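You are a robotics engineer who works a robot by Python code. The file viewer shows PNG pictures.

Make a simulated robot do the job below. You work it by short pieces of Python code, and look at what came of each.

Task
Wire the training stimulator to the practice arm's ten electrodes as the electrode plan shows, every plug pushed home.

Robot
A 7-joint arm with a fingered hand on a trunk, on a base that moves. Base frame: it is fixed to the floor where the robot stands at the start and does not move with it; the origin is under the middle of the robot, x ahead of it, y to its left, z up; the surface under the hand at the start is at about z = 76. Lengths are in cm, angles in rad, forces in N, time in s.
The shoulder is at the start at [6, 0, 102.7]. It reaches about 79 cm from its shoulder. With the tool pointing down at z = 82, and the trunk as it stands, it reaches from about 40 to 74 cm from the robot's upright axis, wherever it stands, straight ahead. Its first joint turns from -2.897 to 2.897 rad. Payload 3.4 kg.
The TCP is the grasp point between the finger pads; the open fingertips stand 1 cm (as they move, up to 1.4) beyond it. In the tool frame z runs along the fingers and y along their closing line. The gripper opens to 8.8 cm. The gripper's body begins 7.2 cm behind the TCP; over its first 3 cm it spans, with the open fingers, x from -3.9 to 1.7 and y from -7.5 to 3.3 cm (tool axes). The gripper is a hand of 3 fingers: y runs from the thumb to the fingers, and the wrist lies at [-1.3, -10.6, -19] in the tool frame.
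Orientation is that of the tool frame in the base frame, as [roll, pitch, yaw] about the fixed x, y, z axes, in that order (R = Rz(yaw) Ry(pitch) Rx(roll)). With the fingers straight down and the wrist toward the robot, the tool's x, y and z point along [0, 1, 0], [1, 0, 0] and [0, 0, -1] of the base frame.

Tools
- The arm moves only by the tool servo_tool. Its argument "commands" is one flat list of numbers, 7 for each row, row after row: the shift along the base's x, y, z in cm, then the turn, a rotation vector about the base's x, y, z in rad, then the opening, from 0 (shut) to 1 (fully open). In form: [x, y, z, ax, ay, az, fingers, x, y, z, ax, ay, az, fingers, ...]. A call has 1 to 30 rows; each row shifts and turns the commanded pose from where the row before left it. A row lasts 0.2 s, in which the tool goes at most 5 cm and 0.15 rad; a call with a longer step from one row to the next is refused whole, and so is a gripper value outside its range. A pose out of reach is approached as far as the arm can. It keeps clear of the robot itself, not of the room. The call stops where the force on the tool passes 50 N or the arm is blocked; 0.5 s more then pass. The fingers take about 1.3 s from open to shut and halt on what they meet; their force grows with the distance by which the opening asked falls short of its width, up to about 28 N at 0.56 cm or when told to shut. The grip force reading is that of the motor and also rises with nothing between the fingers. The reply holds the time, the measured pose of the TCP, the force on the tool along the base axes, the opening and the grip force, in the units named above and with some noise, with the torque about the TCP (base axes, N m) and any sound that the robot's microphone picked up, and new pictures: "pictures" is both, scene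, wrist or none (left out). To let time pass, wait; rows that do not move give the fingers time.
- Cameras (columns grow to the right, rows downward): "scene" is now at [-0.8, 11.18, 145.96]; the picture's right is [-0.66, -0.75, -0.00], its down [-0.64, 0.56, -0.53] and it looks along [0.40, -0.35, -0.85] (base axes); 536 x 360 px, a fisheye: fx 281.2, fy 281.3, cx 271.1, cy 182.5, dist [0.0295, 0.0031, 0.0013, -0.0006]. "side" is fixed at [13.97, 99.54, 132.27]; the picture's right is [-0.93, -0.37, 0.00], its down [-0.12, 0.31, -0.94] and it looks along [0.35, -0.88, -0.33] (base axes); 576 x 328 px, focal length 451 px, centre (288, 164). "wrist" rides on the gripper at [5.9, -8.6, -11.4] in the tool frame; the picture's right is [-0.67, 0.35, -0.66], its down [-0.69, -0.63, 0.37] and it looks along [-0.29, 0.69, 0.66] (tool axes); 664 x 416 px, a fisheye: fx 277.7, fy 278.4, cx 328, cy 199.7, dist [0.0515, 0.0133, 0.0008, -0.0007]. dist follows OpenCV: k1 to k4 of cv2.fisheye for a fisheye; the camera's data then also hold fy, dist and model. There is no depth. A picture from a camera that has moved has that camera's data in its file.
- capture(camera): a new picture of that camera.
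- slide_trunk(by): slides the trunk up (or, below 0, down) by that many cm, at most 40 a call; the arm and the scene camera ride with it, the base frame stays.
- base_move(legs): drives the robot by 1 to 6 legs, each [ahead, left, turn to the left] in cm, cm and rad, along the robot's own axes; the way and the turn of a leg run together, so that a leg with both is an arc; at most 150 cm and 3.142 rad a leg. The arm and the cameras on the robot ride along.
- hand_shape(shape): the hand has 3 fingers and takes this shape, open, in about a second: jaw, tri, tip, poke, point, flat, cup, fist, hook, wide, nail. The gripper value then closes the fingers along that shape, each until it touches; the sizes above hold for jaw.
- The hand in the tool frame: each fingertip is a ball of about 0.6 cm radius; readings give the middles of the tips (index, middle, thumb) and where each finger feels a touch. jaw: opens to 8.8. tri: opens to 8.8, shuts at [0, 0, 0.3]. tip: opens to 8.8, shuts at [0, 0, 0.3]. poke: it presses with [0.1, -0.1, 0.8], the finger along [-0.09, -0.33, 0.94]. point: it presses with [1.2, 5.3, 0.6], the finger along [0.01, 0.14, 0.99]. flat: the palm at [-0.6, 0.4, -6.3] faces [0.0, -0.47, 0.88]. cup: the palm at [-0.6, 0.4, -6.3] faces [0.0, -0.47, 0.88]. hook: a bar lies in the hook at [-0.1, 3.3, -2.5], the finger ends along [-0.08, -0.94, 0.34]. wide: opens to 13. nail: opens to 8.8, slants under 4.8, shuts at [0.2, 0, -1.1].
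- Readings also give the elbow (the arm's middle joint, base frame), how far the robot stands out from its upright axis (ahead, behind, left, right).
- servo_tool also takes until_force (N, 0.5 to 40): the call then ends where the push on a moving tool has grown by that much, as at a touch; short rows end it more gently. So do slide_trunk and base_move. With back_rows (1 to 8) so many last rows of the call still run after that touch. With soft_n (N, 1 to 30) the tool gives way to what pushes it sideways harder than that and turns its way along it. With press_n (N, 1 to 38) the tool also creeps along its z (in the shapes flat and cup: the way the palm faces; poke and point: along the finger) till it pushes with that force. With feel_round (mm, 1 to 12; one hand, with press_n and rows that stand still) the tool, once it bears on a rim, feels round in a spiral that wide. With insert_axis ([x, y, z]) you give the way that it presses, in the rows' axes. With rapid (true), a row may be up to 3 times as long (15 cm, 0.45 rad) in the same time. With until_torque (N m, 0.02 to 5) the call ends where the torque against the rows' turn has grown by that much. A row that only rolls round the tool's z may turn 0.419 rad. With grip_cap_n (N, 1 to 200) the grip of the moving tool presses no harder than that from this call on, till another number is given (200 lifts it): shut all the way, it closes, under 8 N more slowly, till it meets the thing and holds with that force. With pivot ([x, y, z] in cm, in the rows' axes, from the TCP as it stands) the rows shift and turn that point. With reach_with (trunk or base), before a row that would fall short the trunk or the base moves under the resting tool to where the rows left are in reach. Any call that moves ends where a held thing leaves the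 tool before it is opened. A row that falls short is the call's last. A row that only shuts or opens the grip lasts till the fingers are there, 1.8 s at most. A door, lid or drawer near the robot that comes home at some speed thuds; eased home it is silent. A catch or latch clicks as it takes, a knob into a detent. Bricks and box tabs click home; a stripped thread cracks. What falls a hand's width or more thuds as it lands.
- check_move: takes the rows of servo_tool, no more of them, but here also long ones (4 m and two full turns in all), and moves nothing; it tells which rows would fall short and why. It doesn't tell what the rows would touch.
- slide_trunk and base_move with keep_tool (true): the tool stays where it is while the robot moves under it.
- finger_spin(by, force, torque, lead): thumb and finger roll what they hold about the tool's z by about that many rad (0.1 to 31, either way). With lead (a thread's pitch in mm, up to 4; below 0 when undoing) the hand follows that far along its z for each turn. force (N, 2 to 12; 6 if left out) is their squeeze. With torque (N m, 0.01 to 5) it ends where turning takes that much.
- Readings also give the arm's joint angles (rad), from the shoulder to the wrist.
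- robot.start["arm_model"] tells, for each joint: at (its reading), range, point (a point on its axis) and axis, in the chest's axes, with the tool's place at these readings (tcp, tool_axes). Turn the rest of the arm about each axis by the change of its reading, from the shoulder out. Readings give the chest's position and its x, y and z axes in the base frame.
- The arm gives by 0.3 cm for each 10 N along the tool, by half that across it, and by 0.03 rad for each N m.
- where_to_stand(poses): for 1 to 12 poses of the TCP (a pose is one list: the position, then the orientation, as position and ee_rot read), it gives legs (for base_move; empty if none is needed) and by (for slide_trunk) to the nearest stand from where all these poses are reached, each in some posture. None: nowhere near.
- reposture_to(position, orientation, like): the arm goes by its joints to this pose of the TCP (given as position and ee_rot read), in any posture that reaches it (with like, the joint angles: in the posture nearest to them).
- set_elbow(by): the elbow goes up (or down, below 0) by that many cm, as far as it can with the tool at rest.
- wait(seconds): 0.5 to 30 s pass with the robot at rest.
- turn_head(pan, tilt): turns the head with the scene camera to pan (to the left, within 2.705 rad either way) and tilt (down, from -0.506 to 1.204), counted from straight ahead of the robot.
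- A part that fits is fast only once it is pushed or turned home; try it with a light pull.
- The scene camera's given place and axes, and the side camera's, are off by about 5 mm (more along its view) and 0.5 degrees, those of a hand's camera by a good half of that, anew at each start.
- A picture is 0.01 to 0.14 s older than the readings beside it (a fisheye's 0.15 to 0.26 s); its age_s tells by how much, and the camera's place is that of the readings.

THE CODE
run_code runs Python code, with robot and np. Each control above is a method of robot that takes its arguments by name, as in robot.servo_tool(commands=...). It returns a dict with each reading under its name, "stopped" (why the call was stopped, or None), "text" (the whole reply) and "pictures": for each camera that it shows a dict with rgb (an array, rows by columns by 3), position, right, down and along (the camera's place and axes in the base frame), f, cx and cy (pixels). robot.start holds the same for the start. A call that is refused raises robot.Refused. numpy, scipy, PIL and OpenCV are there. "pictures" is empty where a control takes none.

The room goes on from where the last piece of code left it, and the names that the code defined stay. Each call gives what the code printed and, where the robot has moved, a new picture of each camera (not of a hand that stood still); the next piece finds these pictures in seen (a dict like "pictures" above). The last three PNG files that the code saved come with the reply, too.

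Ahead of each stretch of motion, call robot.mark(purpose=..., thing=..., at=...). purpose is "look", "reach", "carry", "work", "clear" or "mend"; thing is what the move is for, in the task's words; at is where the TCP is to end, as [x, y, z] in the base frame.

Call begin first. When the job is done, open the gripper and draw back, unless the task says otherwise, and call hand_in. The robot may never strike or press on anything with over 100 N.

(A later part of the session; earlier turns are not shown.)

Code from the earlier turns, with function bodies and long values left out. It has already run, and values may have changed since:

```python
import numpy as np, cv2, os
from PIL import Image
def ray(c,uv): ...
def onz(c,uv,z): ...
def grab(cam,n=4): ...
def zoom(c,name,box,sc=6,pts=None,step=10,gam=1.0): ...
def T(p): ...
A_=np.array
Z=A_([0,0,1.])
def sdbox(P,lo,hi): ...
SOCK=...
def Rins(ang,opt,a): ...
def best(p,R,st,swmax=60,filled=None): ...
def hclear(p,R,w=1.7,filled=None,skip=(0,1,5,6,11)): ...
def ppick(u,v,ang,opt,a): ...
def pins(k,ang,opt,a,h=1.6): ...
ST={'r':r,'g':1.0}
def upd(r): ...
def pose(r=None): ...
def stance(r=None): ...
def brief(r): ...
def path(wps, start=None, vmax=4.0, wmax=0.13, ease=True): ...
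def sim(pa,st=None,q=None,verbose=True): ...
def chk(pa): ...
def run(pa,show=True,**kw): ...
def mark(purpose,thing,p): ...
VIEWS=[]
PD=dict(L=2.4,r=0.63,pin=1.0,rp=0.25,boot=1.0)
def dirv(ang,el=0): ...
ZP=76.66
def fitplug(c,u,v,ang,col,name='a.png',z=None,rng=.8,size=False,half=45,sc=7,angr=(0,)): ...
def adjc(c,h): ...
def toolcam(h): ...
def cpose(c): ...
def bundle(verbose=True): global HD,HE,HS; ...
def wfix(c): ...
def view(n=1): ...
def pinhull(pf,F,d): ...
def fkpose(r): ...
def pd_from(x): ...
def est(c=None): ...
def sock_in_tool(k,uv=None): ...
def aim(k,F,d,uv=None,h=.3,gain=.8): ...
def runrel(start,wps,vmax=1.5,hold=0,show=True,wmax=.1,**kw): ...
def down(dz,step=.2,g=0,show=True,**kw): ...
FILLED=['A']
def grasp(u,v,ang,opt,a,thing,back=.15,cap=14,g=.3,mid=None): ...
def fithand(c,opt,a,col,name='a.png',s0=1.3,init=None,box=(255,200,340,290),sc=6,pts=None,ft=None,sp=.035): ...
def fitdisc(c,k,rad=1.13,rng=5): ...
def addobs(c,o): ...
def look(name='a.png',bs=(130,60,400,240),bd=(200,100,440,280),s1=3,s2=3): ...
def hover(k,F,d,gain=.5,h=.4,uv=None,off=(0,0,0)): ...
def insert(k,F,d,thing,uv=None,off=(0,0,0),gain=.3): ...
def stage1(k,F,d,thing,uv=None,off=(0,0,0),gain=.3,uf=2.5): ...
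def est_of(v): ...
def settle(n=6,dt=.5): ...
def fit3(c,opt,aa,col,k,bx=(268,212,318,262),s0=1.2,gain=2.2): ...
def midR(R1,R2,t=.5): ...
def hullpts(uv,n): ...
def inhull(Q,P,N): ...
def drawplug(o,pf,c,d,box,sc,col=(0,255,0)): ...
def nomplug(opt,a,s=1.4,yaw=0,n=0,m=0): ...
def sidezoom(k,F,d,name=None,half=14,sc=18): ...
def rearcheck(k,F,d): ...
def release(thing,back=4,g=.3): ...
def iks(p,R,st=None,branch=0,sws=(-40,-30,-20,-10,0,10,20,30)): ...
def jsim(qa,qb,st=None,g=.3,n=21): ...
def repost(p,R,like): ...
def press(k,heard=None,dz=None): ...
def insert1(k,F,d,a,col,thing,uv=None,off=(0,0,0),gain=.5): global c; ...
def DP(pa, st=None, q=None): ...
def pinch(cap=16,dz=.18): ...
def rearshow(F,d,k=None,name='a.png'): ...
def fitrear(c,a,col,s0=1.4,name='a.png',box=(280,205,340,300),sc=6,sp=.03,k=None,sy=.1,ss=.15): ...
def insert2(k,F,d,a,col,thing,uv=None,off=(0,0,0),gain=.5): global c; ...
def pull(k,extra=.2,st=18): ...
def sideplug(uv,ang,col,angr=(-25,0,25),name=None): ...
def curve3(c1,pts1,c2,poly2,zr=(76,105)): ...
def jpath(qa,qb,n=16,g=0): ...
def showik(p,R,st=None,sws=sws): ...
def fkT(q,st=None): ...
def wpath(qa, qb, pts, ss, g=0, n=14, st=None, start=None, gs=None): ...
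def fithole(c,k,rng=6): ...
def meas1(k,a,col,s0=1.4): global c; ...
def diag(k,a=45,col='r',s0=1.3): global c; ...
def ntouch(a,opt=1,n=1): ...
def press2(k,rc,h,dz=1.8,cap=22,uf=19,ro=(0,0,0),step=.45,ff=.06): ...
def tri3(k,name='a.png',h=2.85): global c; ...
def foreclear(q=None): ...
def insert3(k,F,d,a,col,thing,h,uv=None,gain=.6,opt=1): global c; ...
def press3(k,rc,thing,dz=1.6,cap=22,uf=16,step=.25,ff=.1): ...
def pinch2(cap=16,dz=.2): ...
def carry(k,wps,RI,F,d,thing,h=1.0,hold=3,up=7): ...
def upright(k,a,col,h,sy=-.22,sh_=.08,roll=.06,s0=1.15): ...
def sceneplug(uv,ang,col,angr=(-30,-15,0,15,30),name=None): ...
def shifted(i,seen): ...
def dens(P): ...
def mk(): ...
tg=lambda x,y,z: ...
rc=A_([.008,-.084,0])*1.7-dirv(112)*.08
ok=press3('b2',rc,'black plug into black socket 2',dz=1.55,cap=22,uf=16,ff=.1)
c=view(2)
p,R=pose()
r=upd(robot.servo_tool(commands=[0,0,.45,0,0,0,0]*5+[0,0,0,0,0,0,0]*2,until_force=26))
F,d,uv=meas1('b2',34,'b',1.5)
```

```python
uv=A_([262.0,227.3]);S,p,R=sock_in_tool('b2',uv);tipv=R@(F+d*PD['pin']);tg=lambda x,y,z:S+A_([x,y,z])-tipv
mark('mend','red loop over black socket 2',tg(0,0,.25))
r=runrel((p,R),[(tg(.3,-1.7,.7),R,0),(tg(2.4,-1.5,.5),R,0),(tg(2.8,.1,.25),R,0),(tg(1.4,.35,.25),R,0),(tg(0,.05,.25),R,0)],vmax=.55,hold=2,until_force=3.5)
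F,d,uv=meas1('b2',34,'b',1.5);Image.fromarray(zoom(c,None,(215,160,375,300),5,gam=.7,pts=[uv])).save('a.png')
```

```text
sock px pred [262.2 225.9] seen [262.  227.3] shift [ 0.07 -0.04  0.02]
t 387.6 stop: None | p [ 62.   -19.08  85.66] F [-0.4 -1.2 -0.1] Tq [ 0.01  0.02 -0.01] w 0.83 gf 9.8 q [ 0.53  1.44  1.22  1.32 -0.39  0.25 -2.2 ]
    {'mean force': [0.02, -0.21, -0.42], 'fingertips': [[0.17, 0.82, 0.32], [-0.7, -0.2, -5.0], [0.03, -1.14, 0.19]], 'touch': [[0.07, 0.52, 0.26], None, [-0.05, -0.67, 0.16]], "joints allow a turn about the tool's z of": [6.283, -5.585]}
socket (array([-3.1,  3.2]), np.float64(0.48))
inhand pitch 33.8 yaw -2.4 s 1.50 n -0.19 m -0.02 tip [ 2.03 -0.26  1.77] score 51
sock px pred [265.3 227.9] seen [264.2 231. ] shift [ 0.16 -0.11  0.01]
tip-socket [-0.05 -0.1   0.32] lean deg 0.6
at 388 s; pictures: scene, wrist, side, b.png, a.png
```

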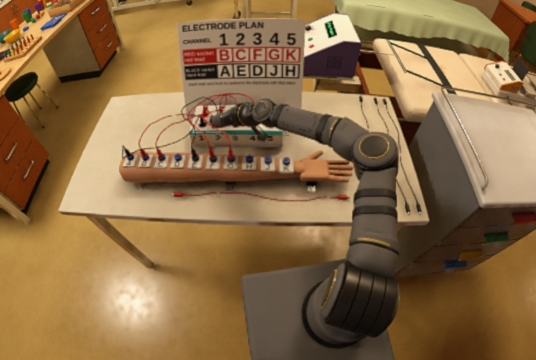

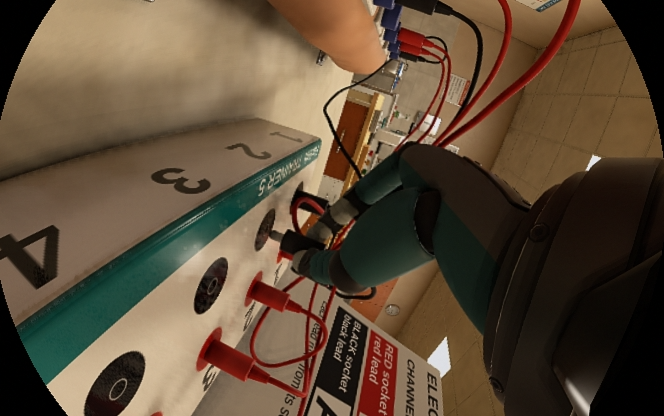

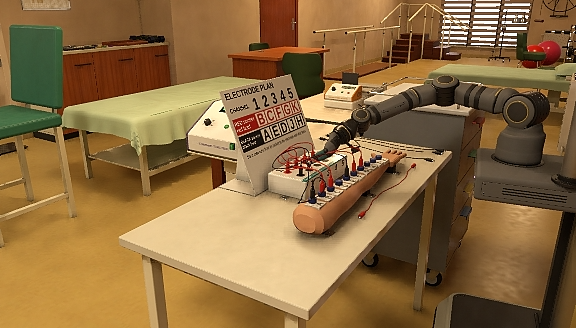

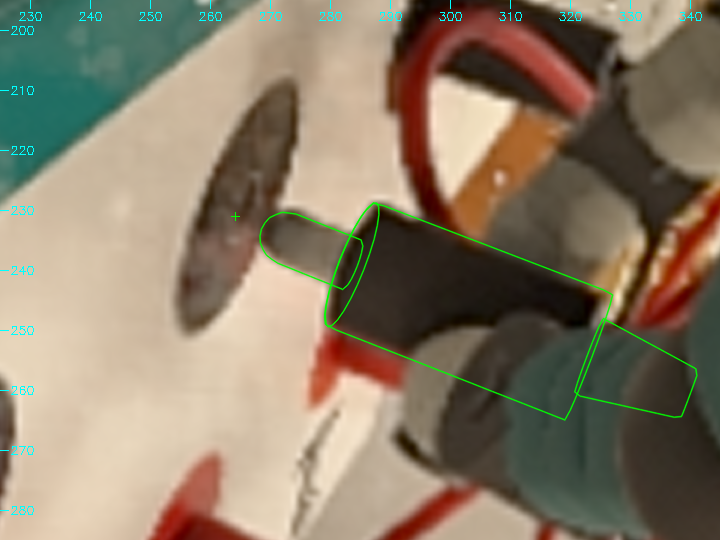

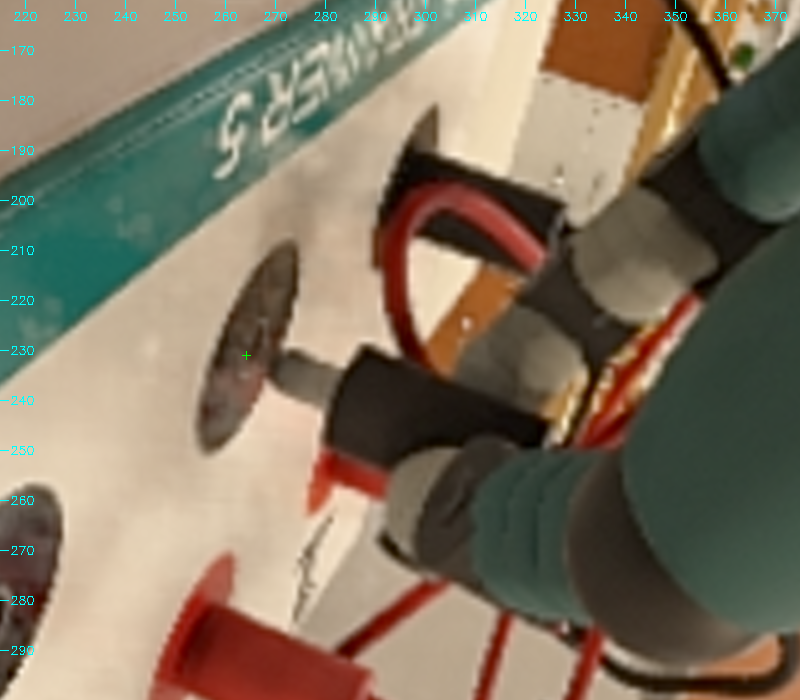

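```python
uv=A_([265.2,229.4])
dep=stage1('b2',F,d,'black plug into black socket 2',uv=uv,gain=.3)
c=view(2);F2,d2=fithand(c,1,34,'b',s0=1.5,name='b.png',box=(235,190,355,285));dw=est(VIEWS[-1])[1]@d2;print(dw.round(3))
ok=False
if dep>.12 and np.hypot(*dw[:2])<.1:
    ok=press3('b2',A_([dw[0],dw[1],0])*1.6-dirv(112)*.1,'black plug into black socket 2',dz=1.9-dep,ff=.1);brief(ST['r'])
c=view(2);Image.fromarray(zoom(c,None,(235,190,355,285),7,gam=.6)).save('a.png')
```

```text
sock px pred [265.3 227.9] seen [265.2 229.4] shift [ 0.07 -0.04  0.03]
tip-socket [ 0.03 -0.16  0.3 ] lean deg 0.6
stage1 depth 0.34 F [-0.4  1.2  1. ] None stopped xy err [-0.13  0.13] tip shift [[0.24, -0.08, -0.06], [-0.12, 0.34, -0.03]]
inhand pitch 35.0 yaw -6.5 s 1.55 n -0.39 m -0.06 tip [ 1.96 -0.34  1.95] score 42
[ 0.048 -0.066 -0.997]
press depth 1.38 F [-3.4  5.2 13.3] heard snap gf 22.7  [[0.14, 0.77, 0.31], [-0.23, -0.72, 0.14]]
pull n=2 depth 1.02 F [-0.   3.6 -4.5] mean [-0.58, 3.6, -3.39] None
HOLDS
t 393.4 stop: None | p [ 62.04 -19.13  84.18] F [-0.   3.6 -4.5] Tq [0.02 0.04 0.04] w 0.38 gf 22.0 q [ 0.53  1.47  1.23  1.31 -0.4   0.26 -2.22]
    {'mean force': [-0.58, 3.6, -3.39], 'fingertips': [[0.08, 0.76, 0.46], [-0.7, -0.2, -5.0], [0.14, -0.76, 0.23]], 'touch': [[0.13, 0.49, 0.33], None, [0.12, -0.79, 0.21]], "joints allow a turn about the tool's z of": [0.873, -5.585]}
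at 393 s; pictures: scene, wrist, side, b.png, a.png
```

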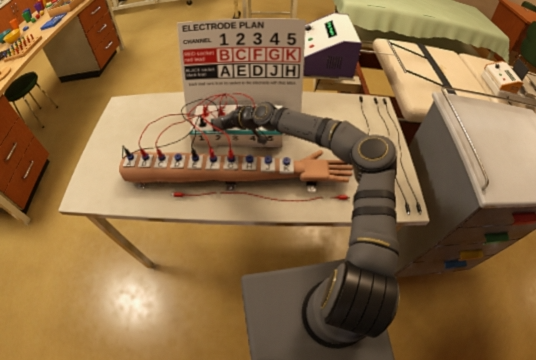

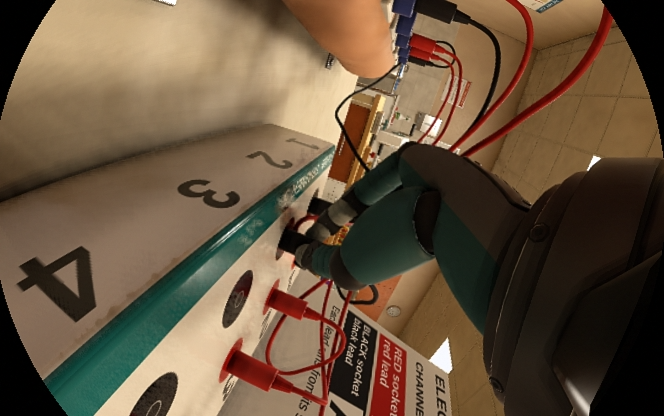

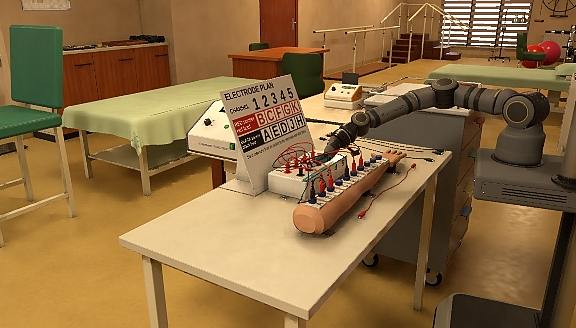

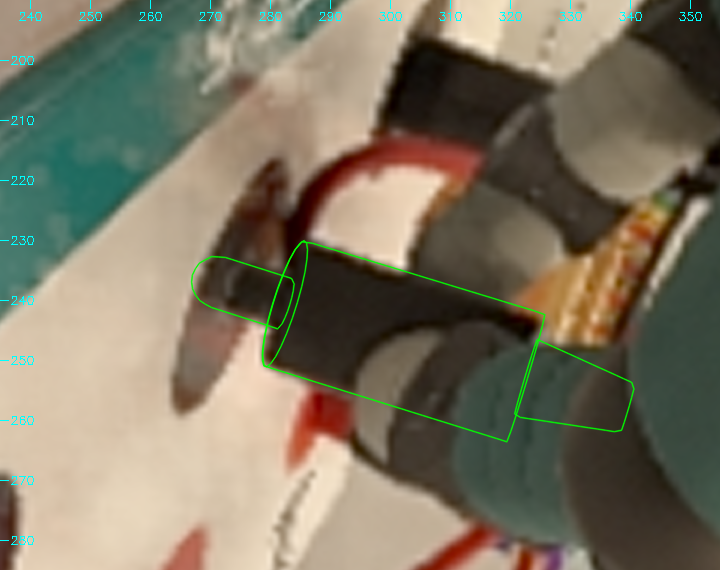

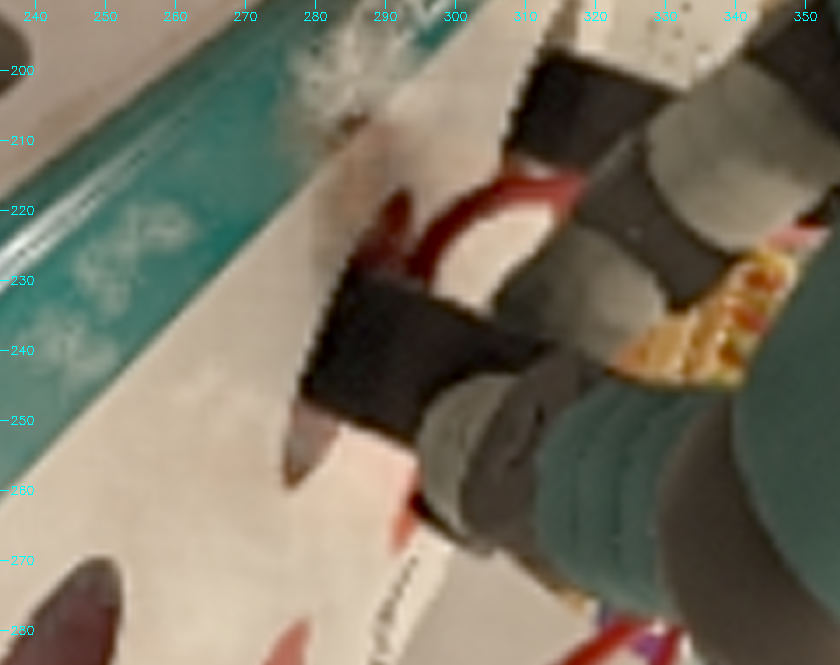

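```python
pl=sceneplug((375,206),183,'b',angr=(-10,0,10));a=36;pP,RP=ppick(*pl,1,a);pH=pP+Z*4.5-dirv(pl[2])*4;showik(pP,RP,sws=(-20,0,20,40,60));print(hclear(pP,RP))
p,R=pose()
def mk():
    wps=[(p-R[:,2]*3+Z*1.5,R,.3),(p-R[:,2]*5+Z*9+A_([0,-3,0]),midR(R,RP,.1),.3),(A_([50,-48,98.]),midR(R,RP,.6),.3),(pH+Z*6,RP,.3),(pH,RP,.3)]
    pa=path(wps);return pa+pa[-1:]*3
pa=mk();q=sim(pa);t=chk(pa);print(DP(pa))
```

```text
plug [ 34.93 -67.72] ang 170.6 [] score 0.10
  b 0 sw -20 [ 0.59  1.18 -0.37  1.2   0.61  1.7  -2.12] m 0.31
  b 0 sw 0 [ 0.81  1.14  0.    1.2   0.32  1.62 -1.96] m 0.39
  b 0 sw 20 [ 1.04  1.18  0.37  1.2   0.03  1.59 -1.78] m 0.42
  b 0 sw 40 [ 1.24  1.29  0.71  1.2  -0.27  1.61 -1.6 ] m 0.40
  b 0 sw 60 [ 1.38  1.45  1.02  1.2  -0.55  1.68 -1.44] m 0.33
  b 1 sw -20 [ 0.59  1.18 -0.37  1.2  -2.53 -1.7   1.02] m 0.31
  b 1 sw 60 [ 1.38  1.45  1.02  1.2   2.59 -1.68  1.7 ] m 0.27
(np.float64(1.7), 10)
  n=23 margin 0.17 dq 0.14 hand 1.6 (row 0) forearm 8.3 wristR 45 sw 32..68 qend [ 1.07  1.25  0.59  0.97 -0.1   1.77 -1.63]
  check: every row is in reach
(np.float64(0.18), array([ 0.69,  1.18, -0.17,  0.97,  0.48,  1.83, -1.93]))
at 393 s; pictures: scene, wrist, side
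```

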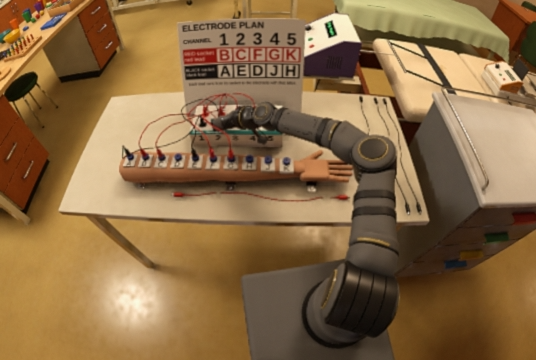

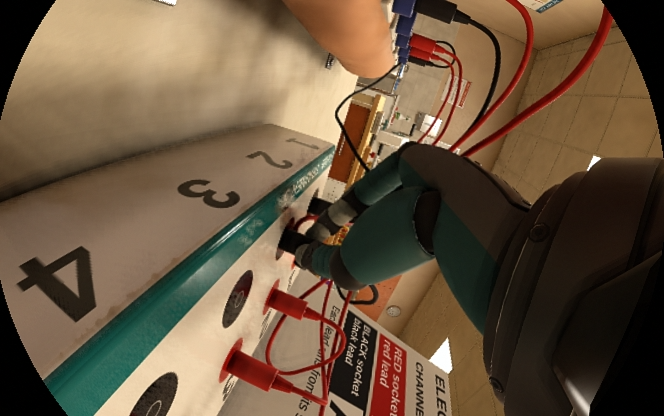

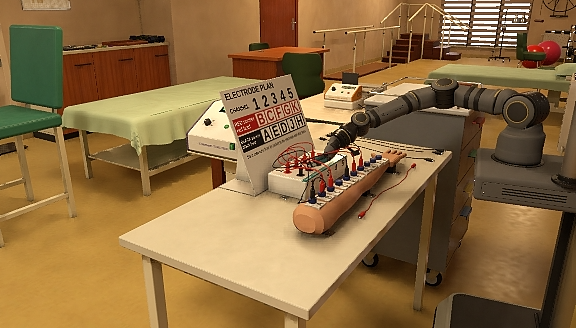

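```python
for v in VIEWS:
    if 359<v['r']['t']<366:
        cc=wfix(v);P=T(onz(cc,(77,257) if v['r']['t']<362 else (77,225),ZP));pl=fitplug(cc,P[0],P[1],180,'b',angr=(-15,0,15),name='a.png')
a=36;pP,RP=ppick(*pl,1,a);pH=pP+Z*4-dirv(pl[2])*3
pa=mk();q=sim(pa);t=chk(pa);print(DP(pa))
```

```text
plug [ 36.28 -66.74] ang 175.3 [] score 0.41
plug [ 36.07 -66.83] ang 175.4 [] score 0.40
  n=23 margin 0.18 dq 0.15 hand 1.6 (row 0) forearm 8.6 wristR 45 sw 32..68 qend [ 1.02  1.25  0.59  0.99 -0.13  1.77 -1.66]
  check: every row is in reach
(np.float64(0.18), array([ 0.65,  1.18, -0.17,  0.99,  0.46,  1.82, -1.97]))
at 393 s; pictures: scene, wrist, side, a.png
```

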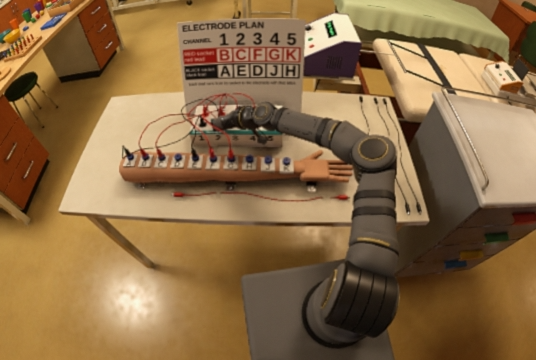

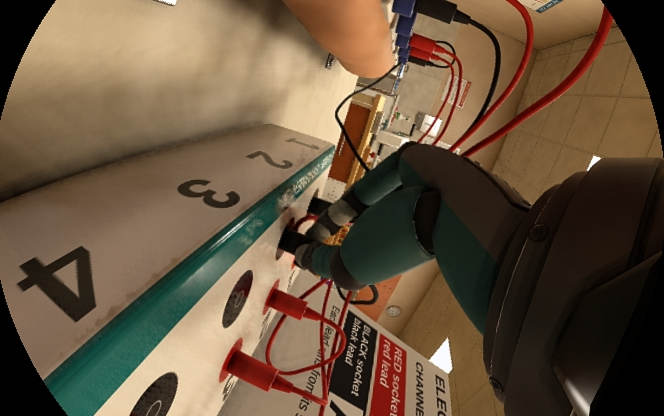

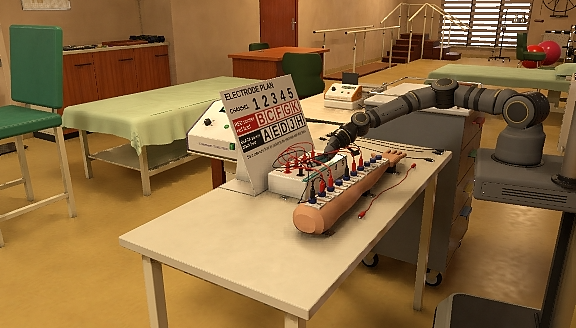

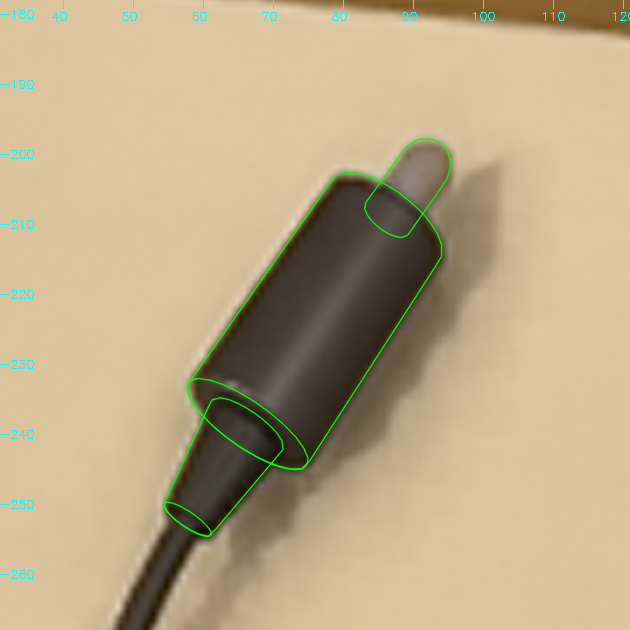

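```python
release('black plug in black socket 2');pa=mk()
mark('reach','black lead for channel 3',pP);r=run(pa)
c=view(2);pl=fitplug(c,*pl,'b',angr=(-5,0,5));print(foreclear(),T(r['elbow']).round(1))
```

```text
released w 2.56 None None
t 400.5 stop: None | p [ 39.22 -67.12  81.32] F [ 0.2 -0.3  0.1] Tq [ 0.01 -0.02  0.01] w 2.56 gf 0.0 q [ 1.09  1.3   0.74  0.99 -0.25  1.78 -1.59]
    {'mean force': [0.07, -0.17, -0.49], 'fingertips': [[-0.01, 1.87, 0.32], [-0.63, -0.29, -3.95], [0.0, -2.03, 0.3]], "joints allow a turn about the tool's z of": [4.014, -0.175]}
plug [ 36.07 -66.79] ang 175.4 [] score 0.22
10.4 [ 22.9 -69.4 107.5]
at 401 s; pictures: scene, wrist, side, a.png
```

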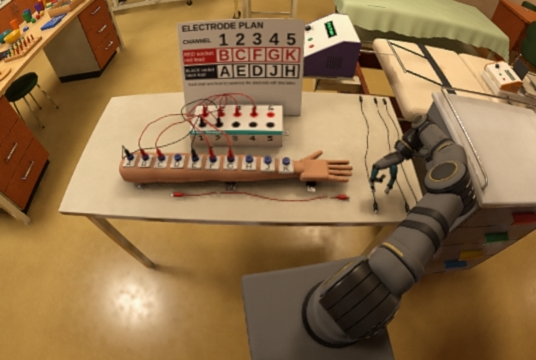

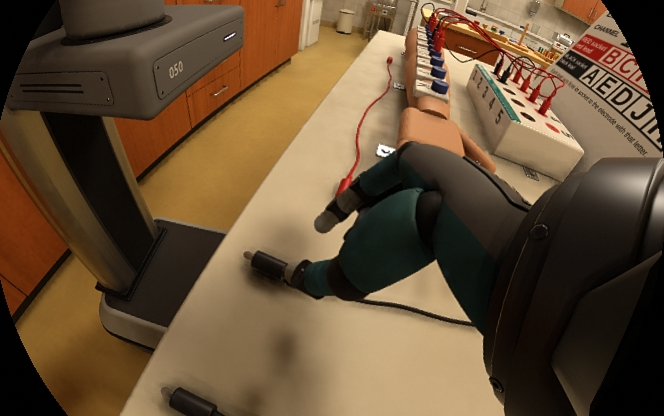

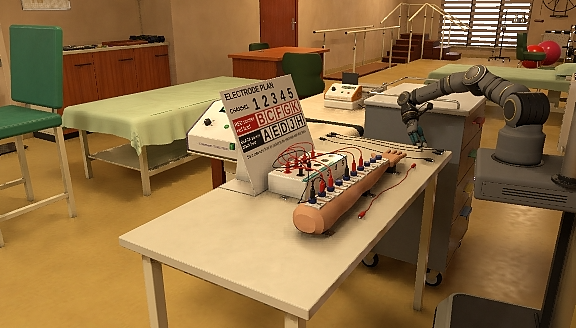

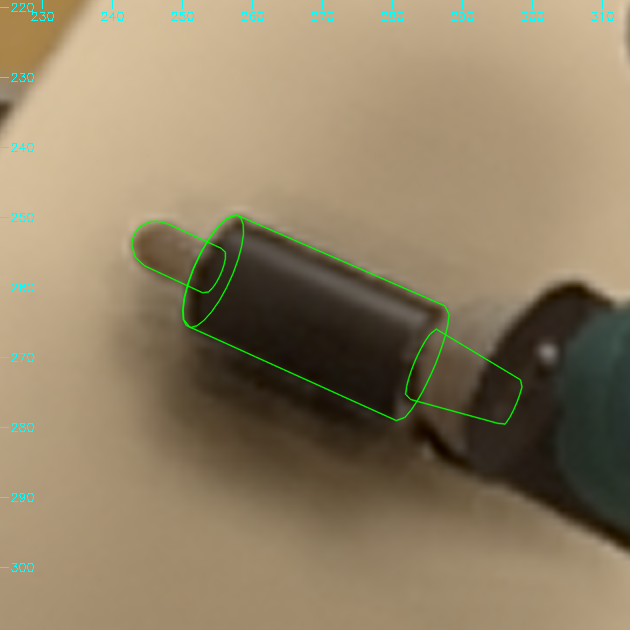

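```python
r=grasp(*pl,1,38,'black lead for channel 3',back=.35)
r=pinch2();ntouch(38)
c=view(2);F,d=fithand(c,1,38,'b',s0=1.5,name='a.png',box=(235,195,355,285))
Fn,dn=nomplug(1,38,1.5);p,R=pose()
for h in (10,20):
    RI=Rins(h,1,38);pI=SOCK['b3']+Z*1-RI@(Fn+dn*PD['pin']);print(hclear(pI-2*Z,RI))
    wps=[(p+Z*.3,R,0),(p+A_([2,2,7]),midR(R,RI,.1),0),(A_([48,-52,95.]),midR(R,RI,.5),0),(A_([58,-34,97.]),midR(R,RI,.9),0)]
    pa=path(wps+[(pI+Z*6,RI,0),(pI,RI,0)]);q=sim(pa);t=chk(pa)
```

```text
t 403.1 stop: stopped in row 4: the force on the tool changed by as much as was asked; the commanded pose now lies on the row's line, as far along as the tool got | p [ 36.56 -66.9   77.07] F [-0.3 -0.2  1. ] Tq [-0.03 -0.02  0.02] w 2.87 gf 0.0 q [ 1.13  1.35  0.72  1.07 -0.3   1.71 -1.6 ]
    {'fingertips': [[-0.01, 1.87, 0.32], [-0.63, -0.29, -3.95], [0.0, -2.07, 0.23]], 'touch': [None, None, [-0.44, -2.21, 0.86]], "joints allow a turn about the tool's z of": [4.189, -0.349], 'stopped in row 4': "the force on the tool changed by as much as was asked; the commanded pose now lies on the row's line, as far along as the tool got"}
t 405.0 stop: None | p [ 36.53 -66.86  77.11] F [-0.4  0.1  0.7] Tq [ 0.02  0.02 -0.01] w 1.24 gf 11.9 q [ 1.13  1.35  0.72  1.07 -0.3   1.71 -1.6 ]
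    {'mean force': [-0.01, -0.21, -0.12], 'fingertips': [[0.2, 1.01, 0.38], [-0.76, -0.19, -4.89], [-0.02, -1.11, 0.17]], 'touch': [[0.08, 0.6, 0.25], None, [-0.01, -0.61, 0.22]], "joints allow a turn about the tool's z of": [4.189, -0.349]}
touch offsets [0.03, -0.03] tip distance 2.14
inhand pitch 37.8 yaw -3.3 s 1.47 n -0.18 m -0.01 tip [ 1.89 -0.17  1.9 ] score 46
(np.float64(1.6), 17)
  n=18 margin 0.33 dq 0.17 hand 3.1 (row 17) forearm 10.4 wristR 42 sw 40..52 qend [ 0.57  1.16  1.02  1.51 -0.19  0.07 -2.05]
  check: every row is in reach
(np.float64(1.9), 0)
  n=18 margin 0.32 dq 0.16 hand 3.5 (row 0) forearm 10.3 wristR 44 sw 40..58 qend [ 0.6   1.26  1.09  1.4  -0.07  0.31 -2.35]
  check: every row is in reach
at 405 s; pictures: scene, wrist, side, a.png
```

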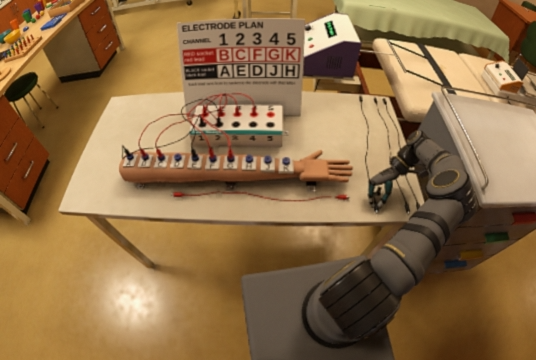

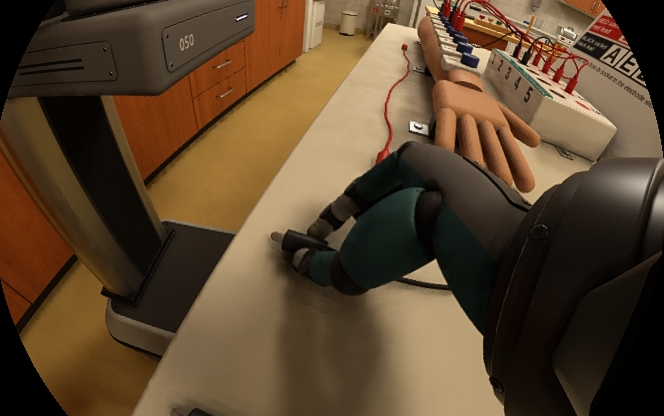

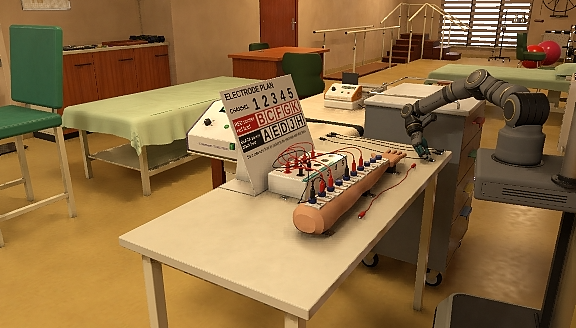

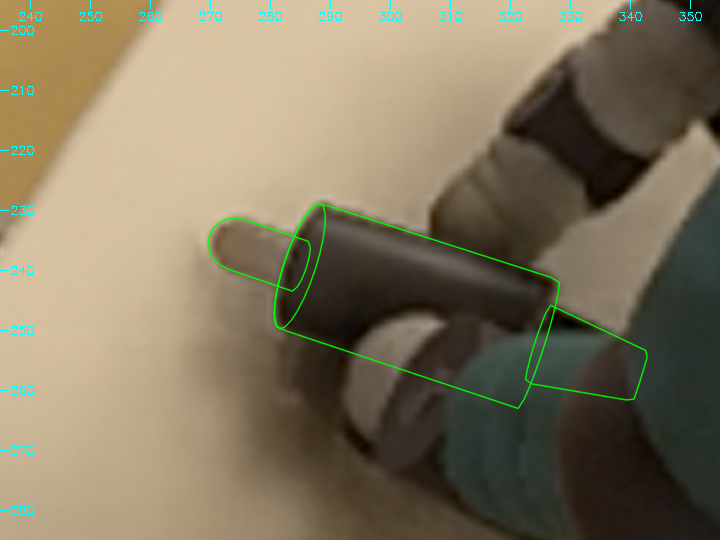

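```python
RI=Rins(20,1,38)
wps=[(p+Z*.3,R,0),(p+A_([2,2,7]),midR(R,RI,.1),0),(A_([48,-52,95.]),midR(R,RI,.5),0),(A_([58,-34,97.]),midR(R,RI,.9),0)]
r=carry('b3',wps,RI,Fn,dn,'black plug to black socket 3',up=6)
if r is not None:
    settle();F,d,uv=meas1('b3',38,'b',1.5)
```

```text
n=21 margin 0.32 dq 0.16 hand 3.5 (row 0) forearm 10.3 wristR 44 sw 40..58 qend [ 0.6   1.26  1.09  1.4  -0.07  0.31 -2.35]
  check: every row is in reach
  home clear (np.float64(1.9), 0)
t 406.5 stop: stopped in row 6: the held thing left the tool; the commanded pose is now the measured one | p [ 40.4  -63.01  86.94] F [-0.5 -1.1 -0.4] Tq [ 0.04 -0.   -0.03] w 0.0 gf 0.7 q [ 1.23  1.05  0.9   1.33 -0.17  1.59 -1.65]
    {'fingertips': [[0.12, 0.67, 0.35], [-0.84, -0.28, -4.06], [-0.05, -0.61, 0.32]], "joints allow a turn about the tool's z of": [4.538, -0.698], 'stopped in row 6': 'the held thing left the tool; the commanded pose is now the measured one'}
settled after 3 [ 0.29 -0.73 -0.16] [-0.53  0.46 -0.08]
socket (array([-1.3,  0.2]), np.float64(0.82))
inhand pitch 37.6 yaw -36.1 s 0.95 n -0.02 m 0.00 tip [ 1.08 -1.22  0.83] score 29
sock px pred [485.5 155.6] seen [485.1 155.5] shift [-0.06  0.02 -0.04]
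tip-socket [-23.49 -39.93   3.64] lean deg 76.6
at 408 s; pictures: scene, wrist, side, b.png
```

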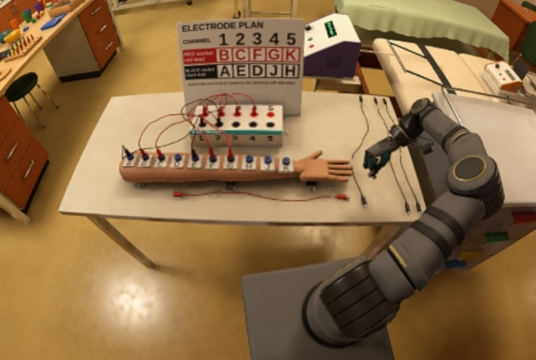

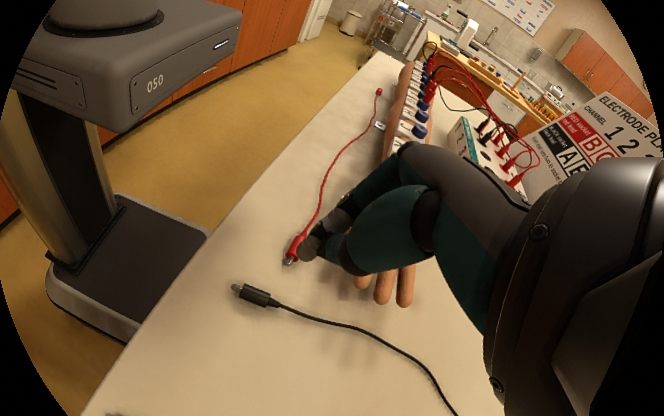

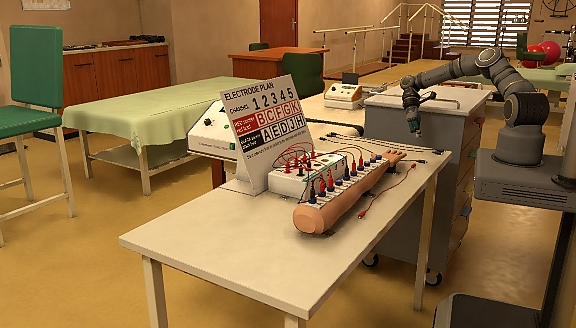

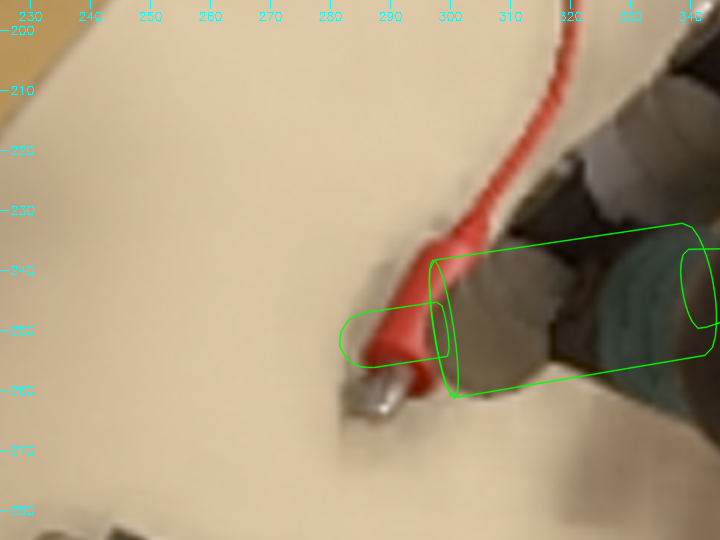

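```python
c=view(3);P=T(onz(c,(254,294),ZP));pl=fitplug(c,P[0],P[1],170,'b',angr=(-30,-15,0,15,30),name='a.png')
for a in (36,40):
    pP,RP=ppick(*pl,1,a);print(a,hclear(pP,RP,w=1.95),best(pP,RP,stance()))
look('b.png',bs=(290,80,440,230),bd=(340,110,470,200),s1=5,s2=6)
```

```text
plug [ 38.1  -63.41] ang 187.1 [] score 0.42
36 (np.float64(-0.9), 9) (np.float64(0.3394646655431113), array([ 0.823,  1.224,  0.363,  1.102, -0.031,  1.668, -1.842]))
40 (np.float64(-1.2), 9) (np.float64(0.26043049756707015), array([ 0.747,  1.27 ,  0.267,  1.011,  0.031,  1.747, -1.839]))
at 408 s; pictures: a.png, b.png
```

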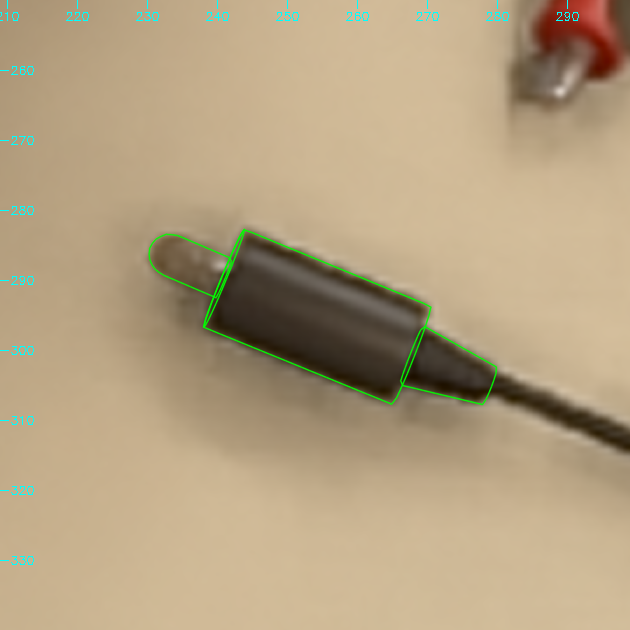

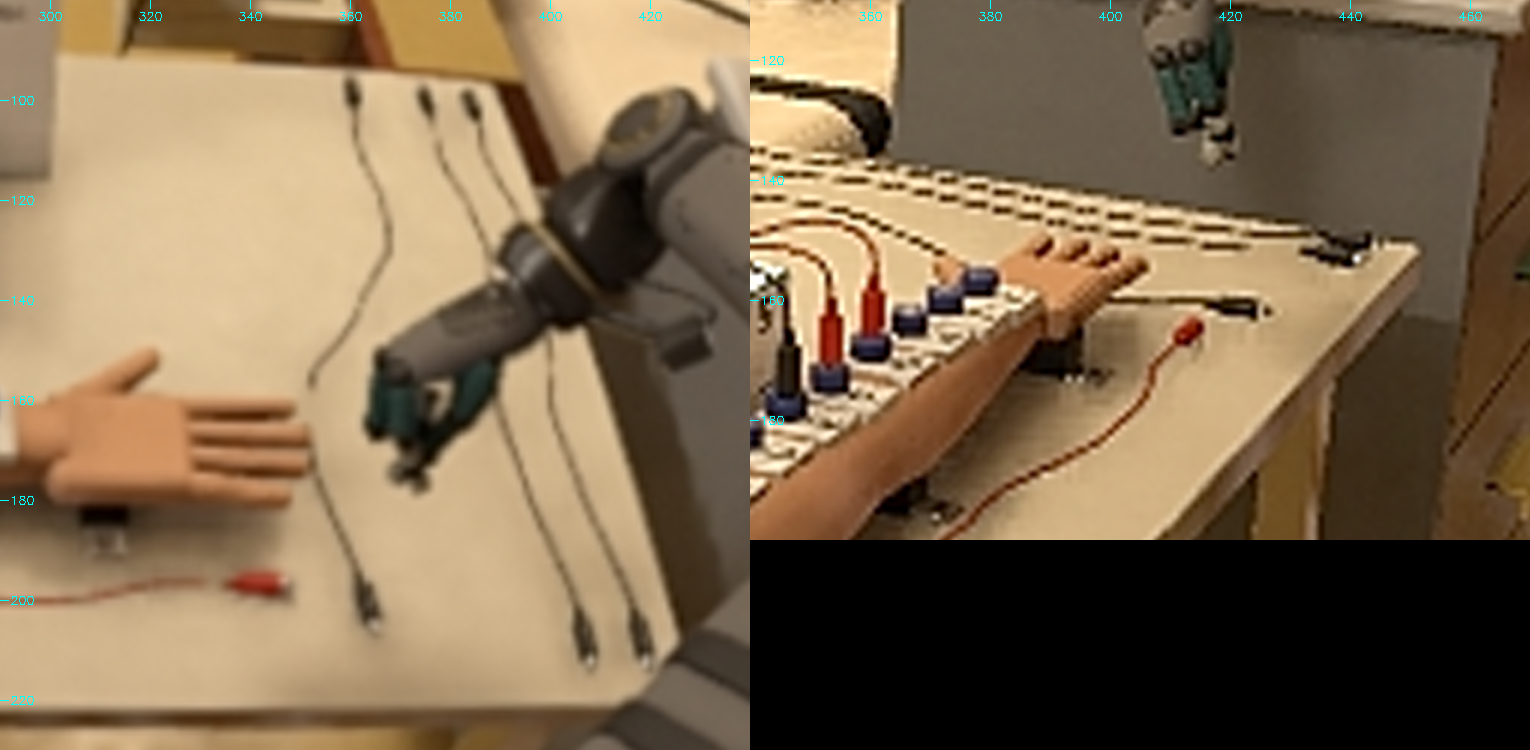

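```python
Cs=adjc(grab('scene',4),HS);D=adjc(grab('side',4),HD)
def triang(cams,uvs):
    A=np.zeros((3,3));b=np.zeros(3)
    for cc,uv in zip(cams,uvs):
        dd=ray(cc,A_(uv,float));dd/=np.linalg.norm(dd);M=np.eye(3)-np.outer(dd,dd);A+=M;b+=M@cc['position']
    return T(np.linalg.solve(A,b))
tips=[triang((Cs,D),(a_,b_)) for a_,b_ in (((346,179.3),(403.7,154.5)),((350,173),(399,152.7)),((350.5,167.2),(393.8,151.7)),((346.5,162),(388,151)))]
print(np.round(tips,1));print([T(onz(Cs,uv,80.1)).round(1) for uv in ((328,176.5),(328,171.5),(328,166.7),(328,161.7),(320,151),(305,160),(303,177))])
```

```text
[[ 43.6 -58.   79.8]
 [ 45.9 -59.6  79.6]
 [ 48.1 -60.1  79.5]
 [ 50.  -59.1  79.7]]
[array([ 44.1, -52.6,  80.1]), array([ 45.9, -52.8,  80.1]), array([ 47.7, -53. ,  80.1]), array([ 49.5, -53.2,  80.1]), array([ 53.6, -51.1,  80.1]), array([ 50. , -46.2,  80.1]), array([ 43.8, -45.3,  80.1])]
at 408 s; pictures: none, as the robot has not moved
```

```python
CAPS=[((44.1,-52.6,80),(43.6,-58,79.8)),((45.9,-52.8,80),(45.9,-59.6,79.7)),((47.7,-53,80),(48.1,-60.1,79.6)),((49.5,-53.2,80),(50,-59.1,79.7)),((50,-46.2,80),(53.6,-51.1,80))]
def sdcap(P,a,b,r):
    a=A_(a,float);b=A_(b,float);t=np.clip(((P-a)@(b-a))/((b-a)@(b-a)),0,1);return np.linalg.norm(P-a-t[...,None]*(b-a),axis=-1)-r
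def sdf(P,table=True,filled=None):
    ds=[sdbox(P,(58.1,-38.7,70),(72,-9,82.5)),sdbox(P,(29,-140,0),(76,-93,92)),sdbox(P,(42.9,-53.3,78.6),(50.7,-44,81.6)),sdbox(P,(41,-50.5,76),(47,-47,78.6))]+[sdcap(P,a,b,.9) for a,b in CAPS]
    if table: ds.append(sdbox(P,(31.8,-83.3,72),(88.2,35.8,76)))
    v=np.clip(P[...,1],-44,10.8);rr=np.interp(v,[-44,-42,-36,-30,-21,-14,-9,-2,5,8.5,10.8],[2.6,2.7,3.3,3.6,3.8,4,4.3,4.5,4.9,4.7,3.2])
    dr=np.hypot(P[...,0]-47,P[...,2]-80.1)-rr;dv=np.abs(P[...,1]-v)
    ds.append(np.where(dv>0,np.hypot(np.maximum(dr,0),dv),dr))
    ds.append(np.sqrt((P[...,0]-47.1)**2+(P[...,1]-np.clip(P[...,1],-39.7,7))**2+(P[...,2]-np.interp(v,[-40,7],[82.9,84.6]))**2)-1.3)
    e1=A_([12.1,0,31.8]);L=np.linalg.norm(e1);e1/=L;e2=A_([e1[2],0,-e1[0]]);Q=P-A_([73.2,0,76])
    ds.append(sdbox(np.stack([Q@e1,Q[...,1],Q@e2],-1),(0,-45.5,0),(L,-3.8,3)))
    for k in (FILLED if filled is None else filled):
        c=SOCK[k];ds.append(np.sqrt((P[...,0]-c[0])**2+(P[...,1]-c[1])**2+(P[...,2]-np.clip(P[...,2],c[2],c[2]+3.5))**2)-.65)
    return np.min(ds,0)
for a in (28,32,36):
    pP,RP=ppick(*pl,1,a);print(a,hclear(pP,RP,w=1.95),hclear(pP+A_([1,0,3]),RP,w=1.95))
    print('  b3',[hclear(*pins('b3',h,1,a)) for h in (20,30)])
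for nm,v in (('FRr',(39.4,-56.7,-90)),('FRl',(39.3,-8.4,90))):
    print(nm,[(a,float(hclear(*ppick(*v,1,a),w=1.95)[0])) for a in (15,20,25,30,35,40,50)])
```

```text
28 (np.float64(1.3), 9) (np.float64(2.1), 10)
  b3 [(np.float64(1.6), 17), (np.float64(1.8), 7)]
32 (np.float64(0.9), 9) (np.float64(1.9), 10)
  b3 [(np.float64(2.0), 0), (np.float64(2.0), 0)]
36 (np.float64(0.6), 9) (np.float64(1.7), 10)
  b3 [(np.float64(2.0), 0), (np.float64(2.0), 0)]
FRr [(15, 0.5), (20, 0.5), (25, 0.4), (30, 0.2), (35, -0.0), (40, -0.1), (50, -1.4)]
FRl [(15, -0.5), (20, -0.5), (25, -0.5), (30, -0.5), (35, -0.4), (40, -0.4), (50, -0.3)]
at 408 s; pictures: none, as the robot has not moved
```

```python
def pinch2(cap=9,dz=.28):
    r=upd(robot.servo_tool(commands=[0,0,-dz,0,0,0,ST['g']]+[0,0,0,0,0,0,0.0]+[0,0,dz*.6,0,0,0,0.]+[0,0,0,0,0,0,0.]*3,grip_cap_n=cap));ST['g']=0;brief(r);return r
a=33;pP,RP=ppick(*pl,1,a);mark('mend','dropped plug of the black lead',pP)
pa=path([(pP+Z*4.3-dirv(pl[2])*2.5,RP,.3)],vmax=2);pa=[(x[0],x[1],.3) for x in pa];pa+=pa[-1:]*2;r=run(pa)
c=view(2);pl=fitplug(c,*pl,'b',angr=(-5,0,5),name='b.png',rng=.4)
r=grasp(*pl,1,a,'black lead for channel 3',back=.3)
r=pinch2();ntouch(a)
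c=view(2);F,d=fithand(c,1,a,'b',s0=1.5,name='a.png',box=(235,195,355,285))
```

```text
t 409.3 stop: None | p [ 40.73 -63.12  81.31] F [-0.5  0.4  0.2] Tq [-0.02 -0.   -0.01] w 2.75 gf 0.1 q [ 0.99  1.27  0.77  1.04 -0.3   1.77 -1.66]
    {'mean force': [-0.35, -0.17, -0.35], 'fingertips': [[-0.06, 1.93, 0.27], [-0.66, -0.23, -4.04], [-0.05, -1.97, 0.15]], "joints allow a turn about the tool's z of": [4.363, -0.349]}
plug [ 38.12 -63.43] ang 187.8 [] score 0.21
t 411.7 stop: stopped in row 4: the force on the tool changed by as much as was asked; the commanded pose now lies on the row's line, as far along as the tool got | p [ 38.6  -63.29  77.07] F [0.  0.5 0.5] Tq [ 0.02  0.04 -0.03] w 2.76 gf 0.0 q [ 1.02  1.3   0.73  1.14 -0.34  1.66 -1.7 ]
    {'fingertips': [[-0.06, 1.93, 0.27], [-0.66, -0.23, -4.04], [-0.05, -1.97, 0.15]], "joints allow a turn about the tool's z of": [4.538, -0.524], 'stopped in row 4': "the force on the tool changed by as much as was asked; the commanded pose now lies on the row's line, as far along as the tool got"}
t 413.8 stop: None | p [ 38.64 -63.39  77.13] F [-0.6 -1.2  1.9] Tq [-0.04  0.02  0.03] w 0.97 gf 8.6 q [ 1.02  1.31  0.73  1.13 -0.34  1.66 -1.7 ]
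    {'mean force': [0.73, -0.51, 2.83], 'fingertips': [[0.05, 0.93, 0.3], [-0.74, -0.2, -4.62], [0.05, -1.17, 0.21]], 'touch': [[0.1, 0.56, 0.32], None, [0.03, -0.71, 0.37]], "joints allow a turn about the tool's z of": [4.538, -0.524]}
touch offsets [0.01, -0.15] tip distance 2.10
inhand pitch 33.4 yaw -2.7 s 1.47 n -0.08 m 0.00 tip [ 2.02 -0.2   1.65] score 41
at 414 s; pictures: scene, wrist, side, b.png, a.png
```

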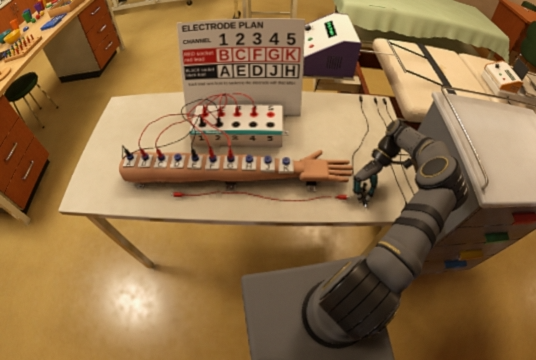

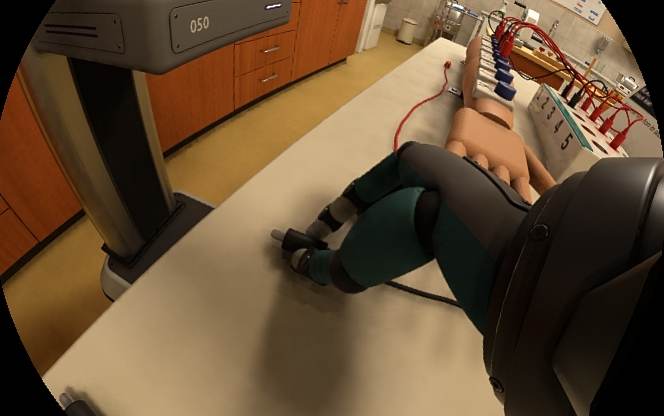

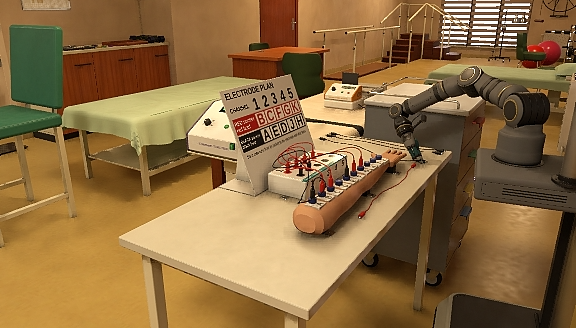

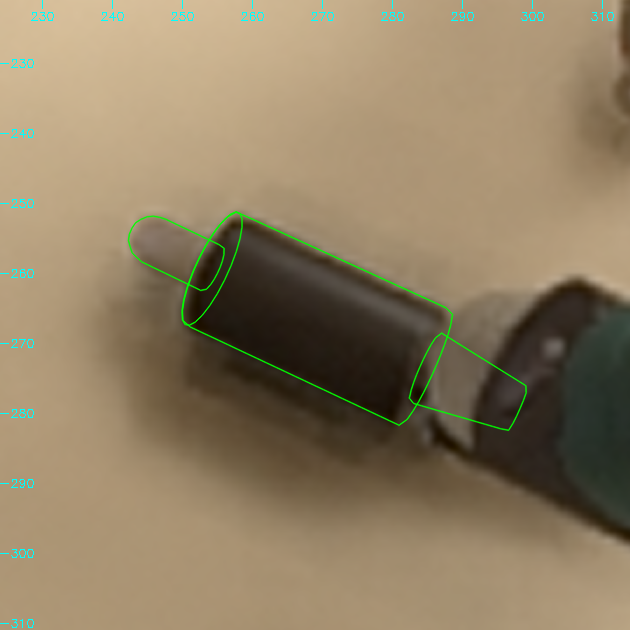

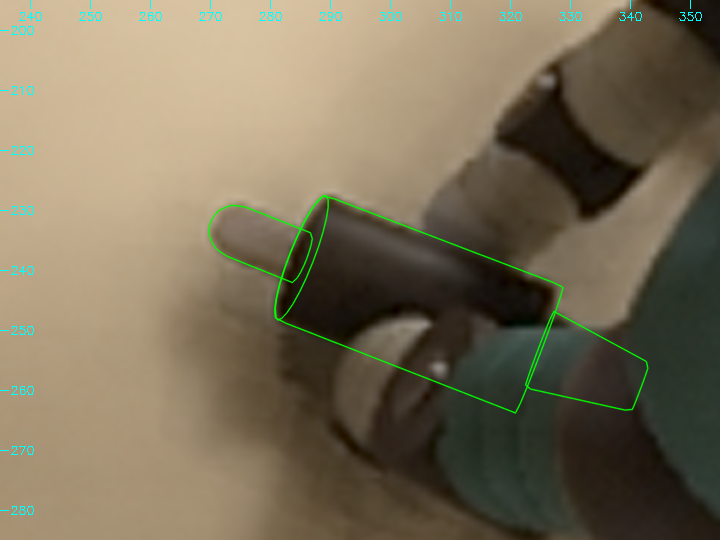

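```python
Fn,dn=nomplug(1,33,1.45);p,R=pose();RI=Rins(25,1,33)
wps=[(p+Z*.4,R,0),(p+A_([0,-1.5,6]),midR(R,RI,.05),0),(A_([44,-61,94.]),midR(R,RI,.35),0),(A_([52,-47,99.]),midR(R,RI,.7),0),(A_([59,-32,96.]),midR(R,RI,.95),0)]
r=carry('b3',wps,RI,Fn,dn,'black plug to black socket 3',up=5)
if r is not None and not r['stopped']:
    settle();F,d,uv=meas1('b3',33,'b',1.45)
```

```text
n=22 margin 0.31 dq 0.14 hand 2.2 (row 0) forearm 9.9 wristR 44 sw 38..64 qend [ 0.65  1.35  1.16  1.38 -0.04  0.35 -2.56]
  check: every row is in reach
  home clear (np.float64(1.9), 0)
t 418.3 stop: None | p [ 62.11 -24.09  85.92] F [-0.1 -0.1  0.1] Tq [ 0.   -0.02  0.  ] w 0.89 gf 4.2 q [ 0.66  1.4   1.21  1.38 -0.22  0.36 -2.44]
    {'mean force': [0.39, -0.2, -0.26], 'fingertips': [[0.05, 1.0, 0.38], [-0.67, -0.16, -4.73], [0.05, -1.17, 0.21]], 'touch': [[0.06, 0.6, 0.31], None, [0.06, -0.66, 0.34]], "joints allow a turn about the tool's z of": [0.873, -5.76]}
settled after 1 [0.05 1.   0.38] [ 0.05 -1.17  0.21]
socket (array([-1.2,  3. ]), np.float64(0.53))
inhand pitch 32.1 yaw 0.7 s 1.44 n -0.11 m -0.01 tip [ 2.02 -0.04  1.65] score 50
sock px pred [256.7 226.2] seen [255.4 228.6] shift [ 0.13 -0.09 -0.01]
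tip-socket [-0.08  0.48  0.8 ] lean deg 1.2
at 419 s; pictures: scene, wrist, side, b.png
```

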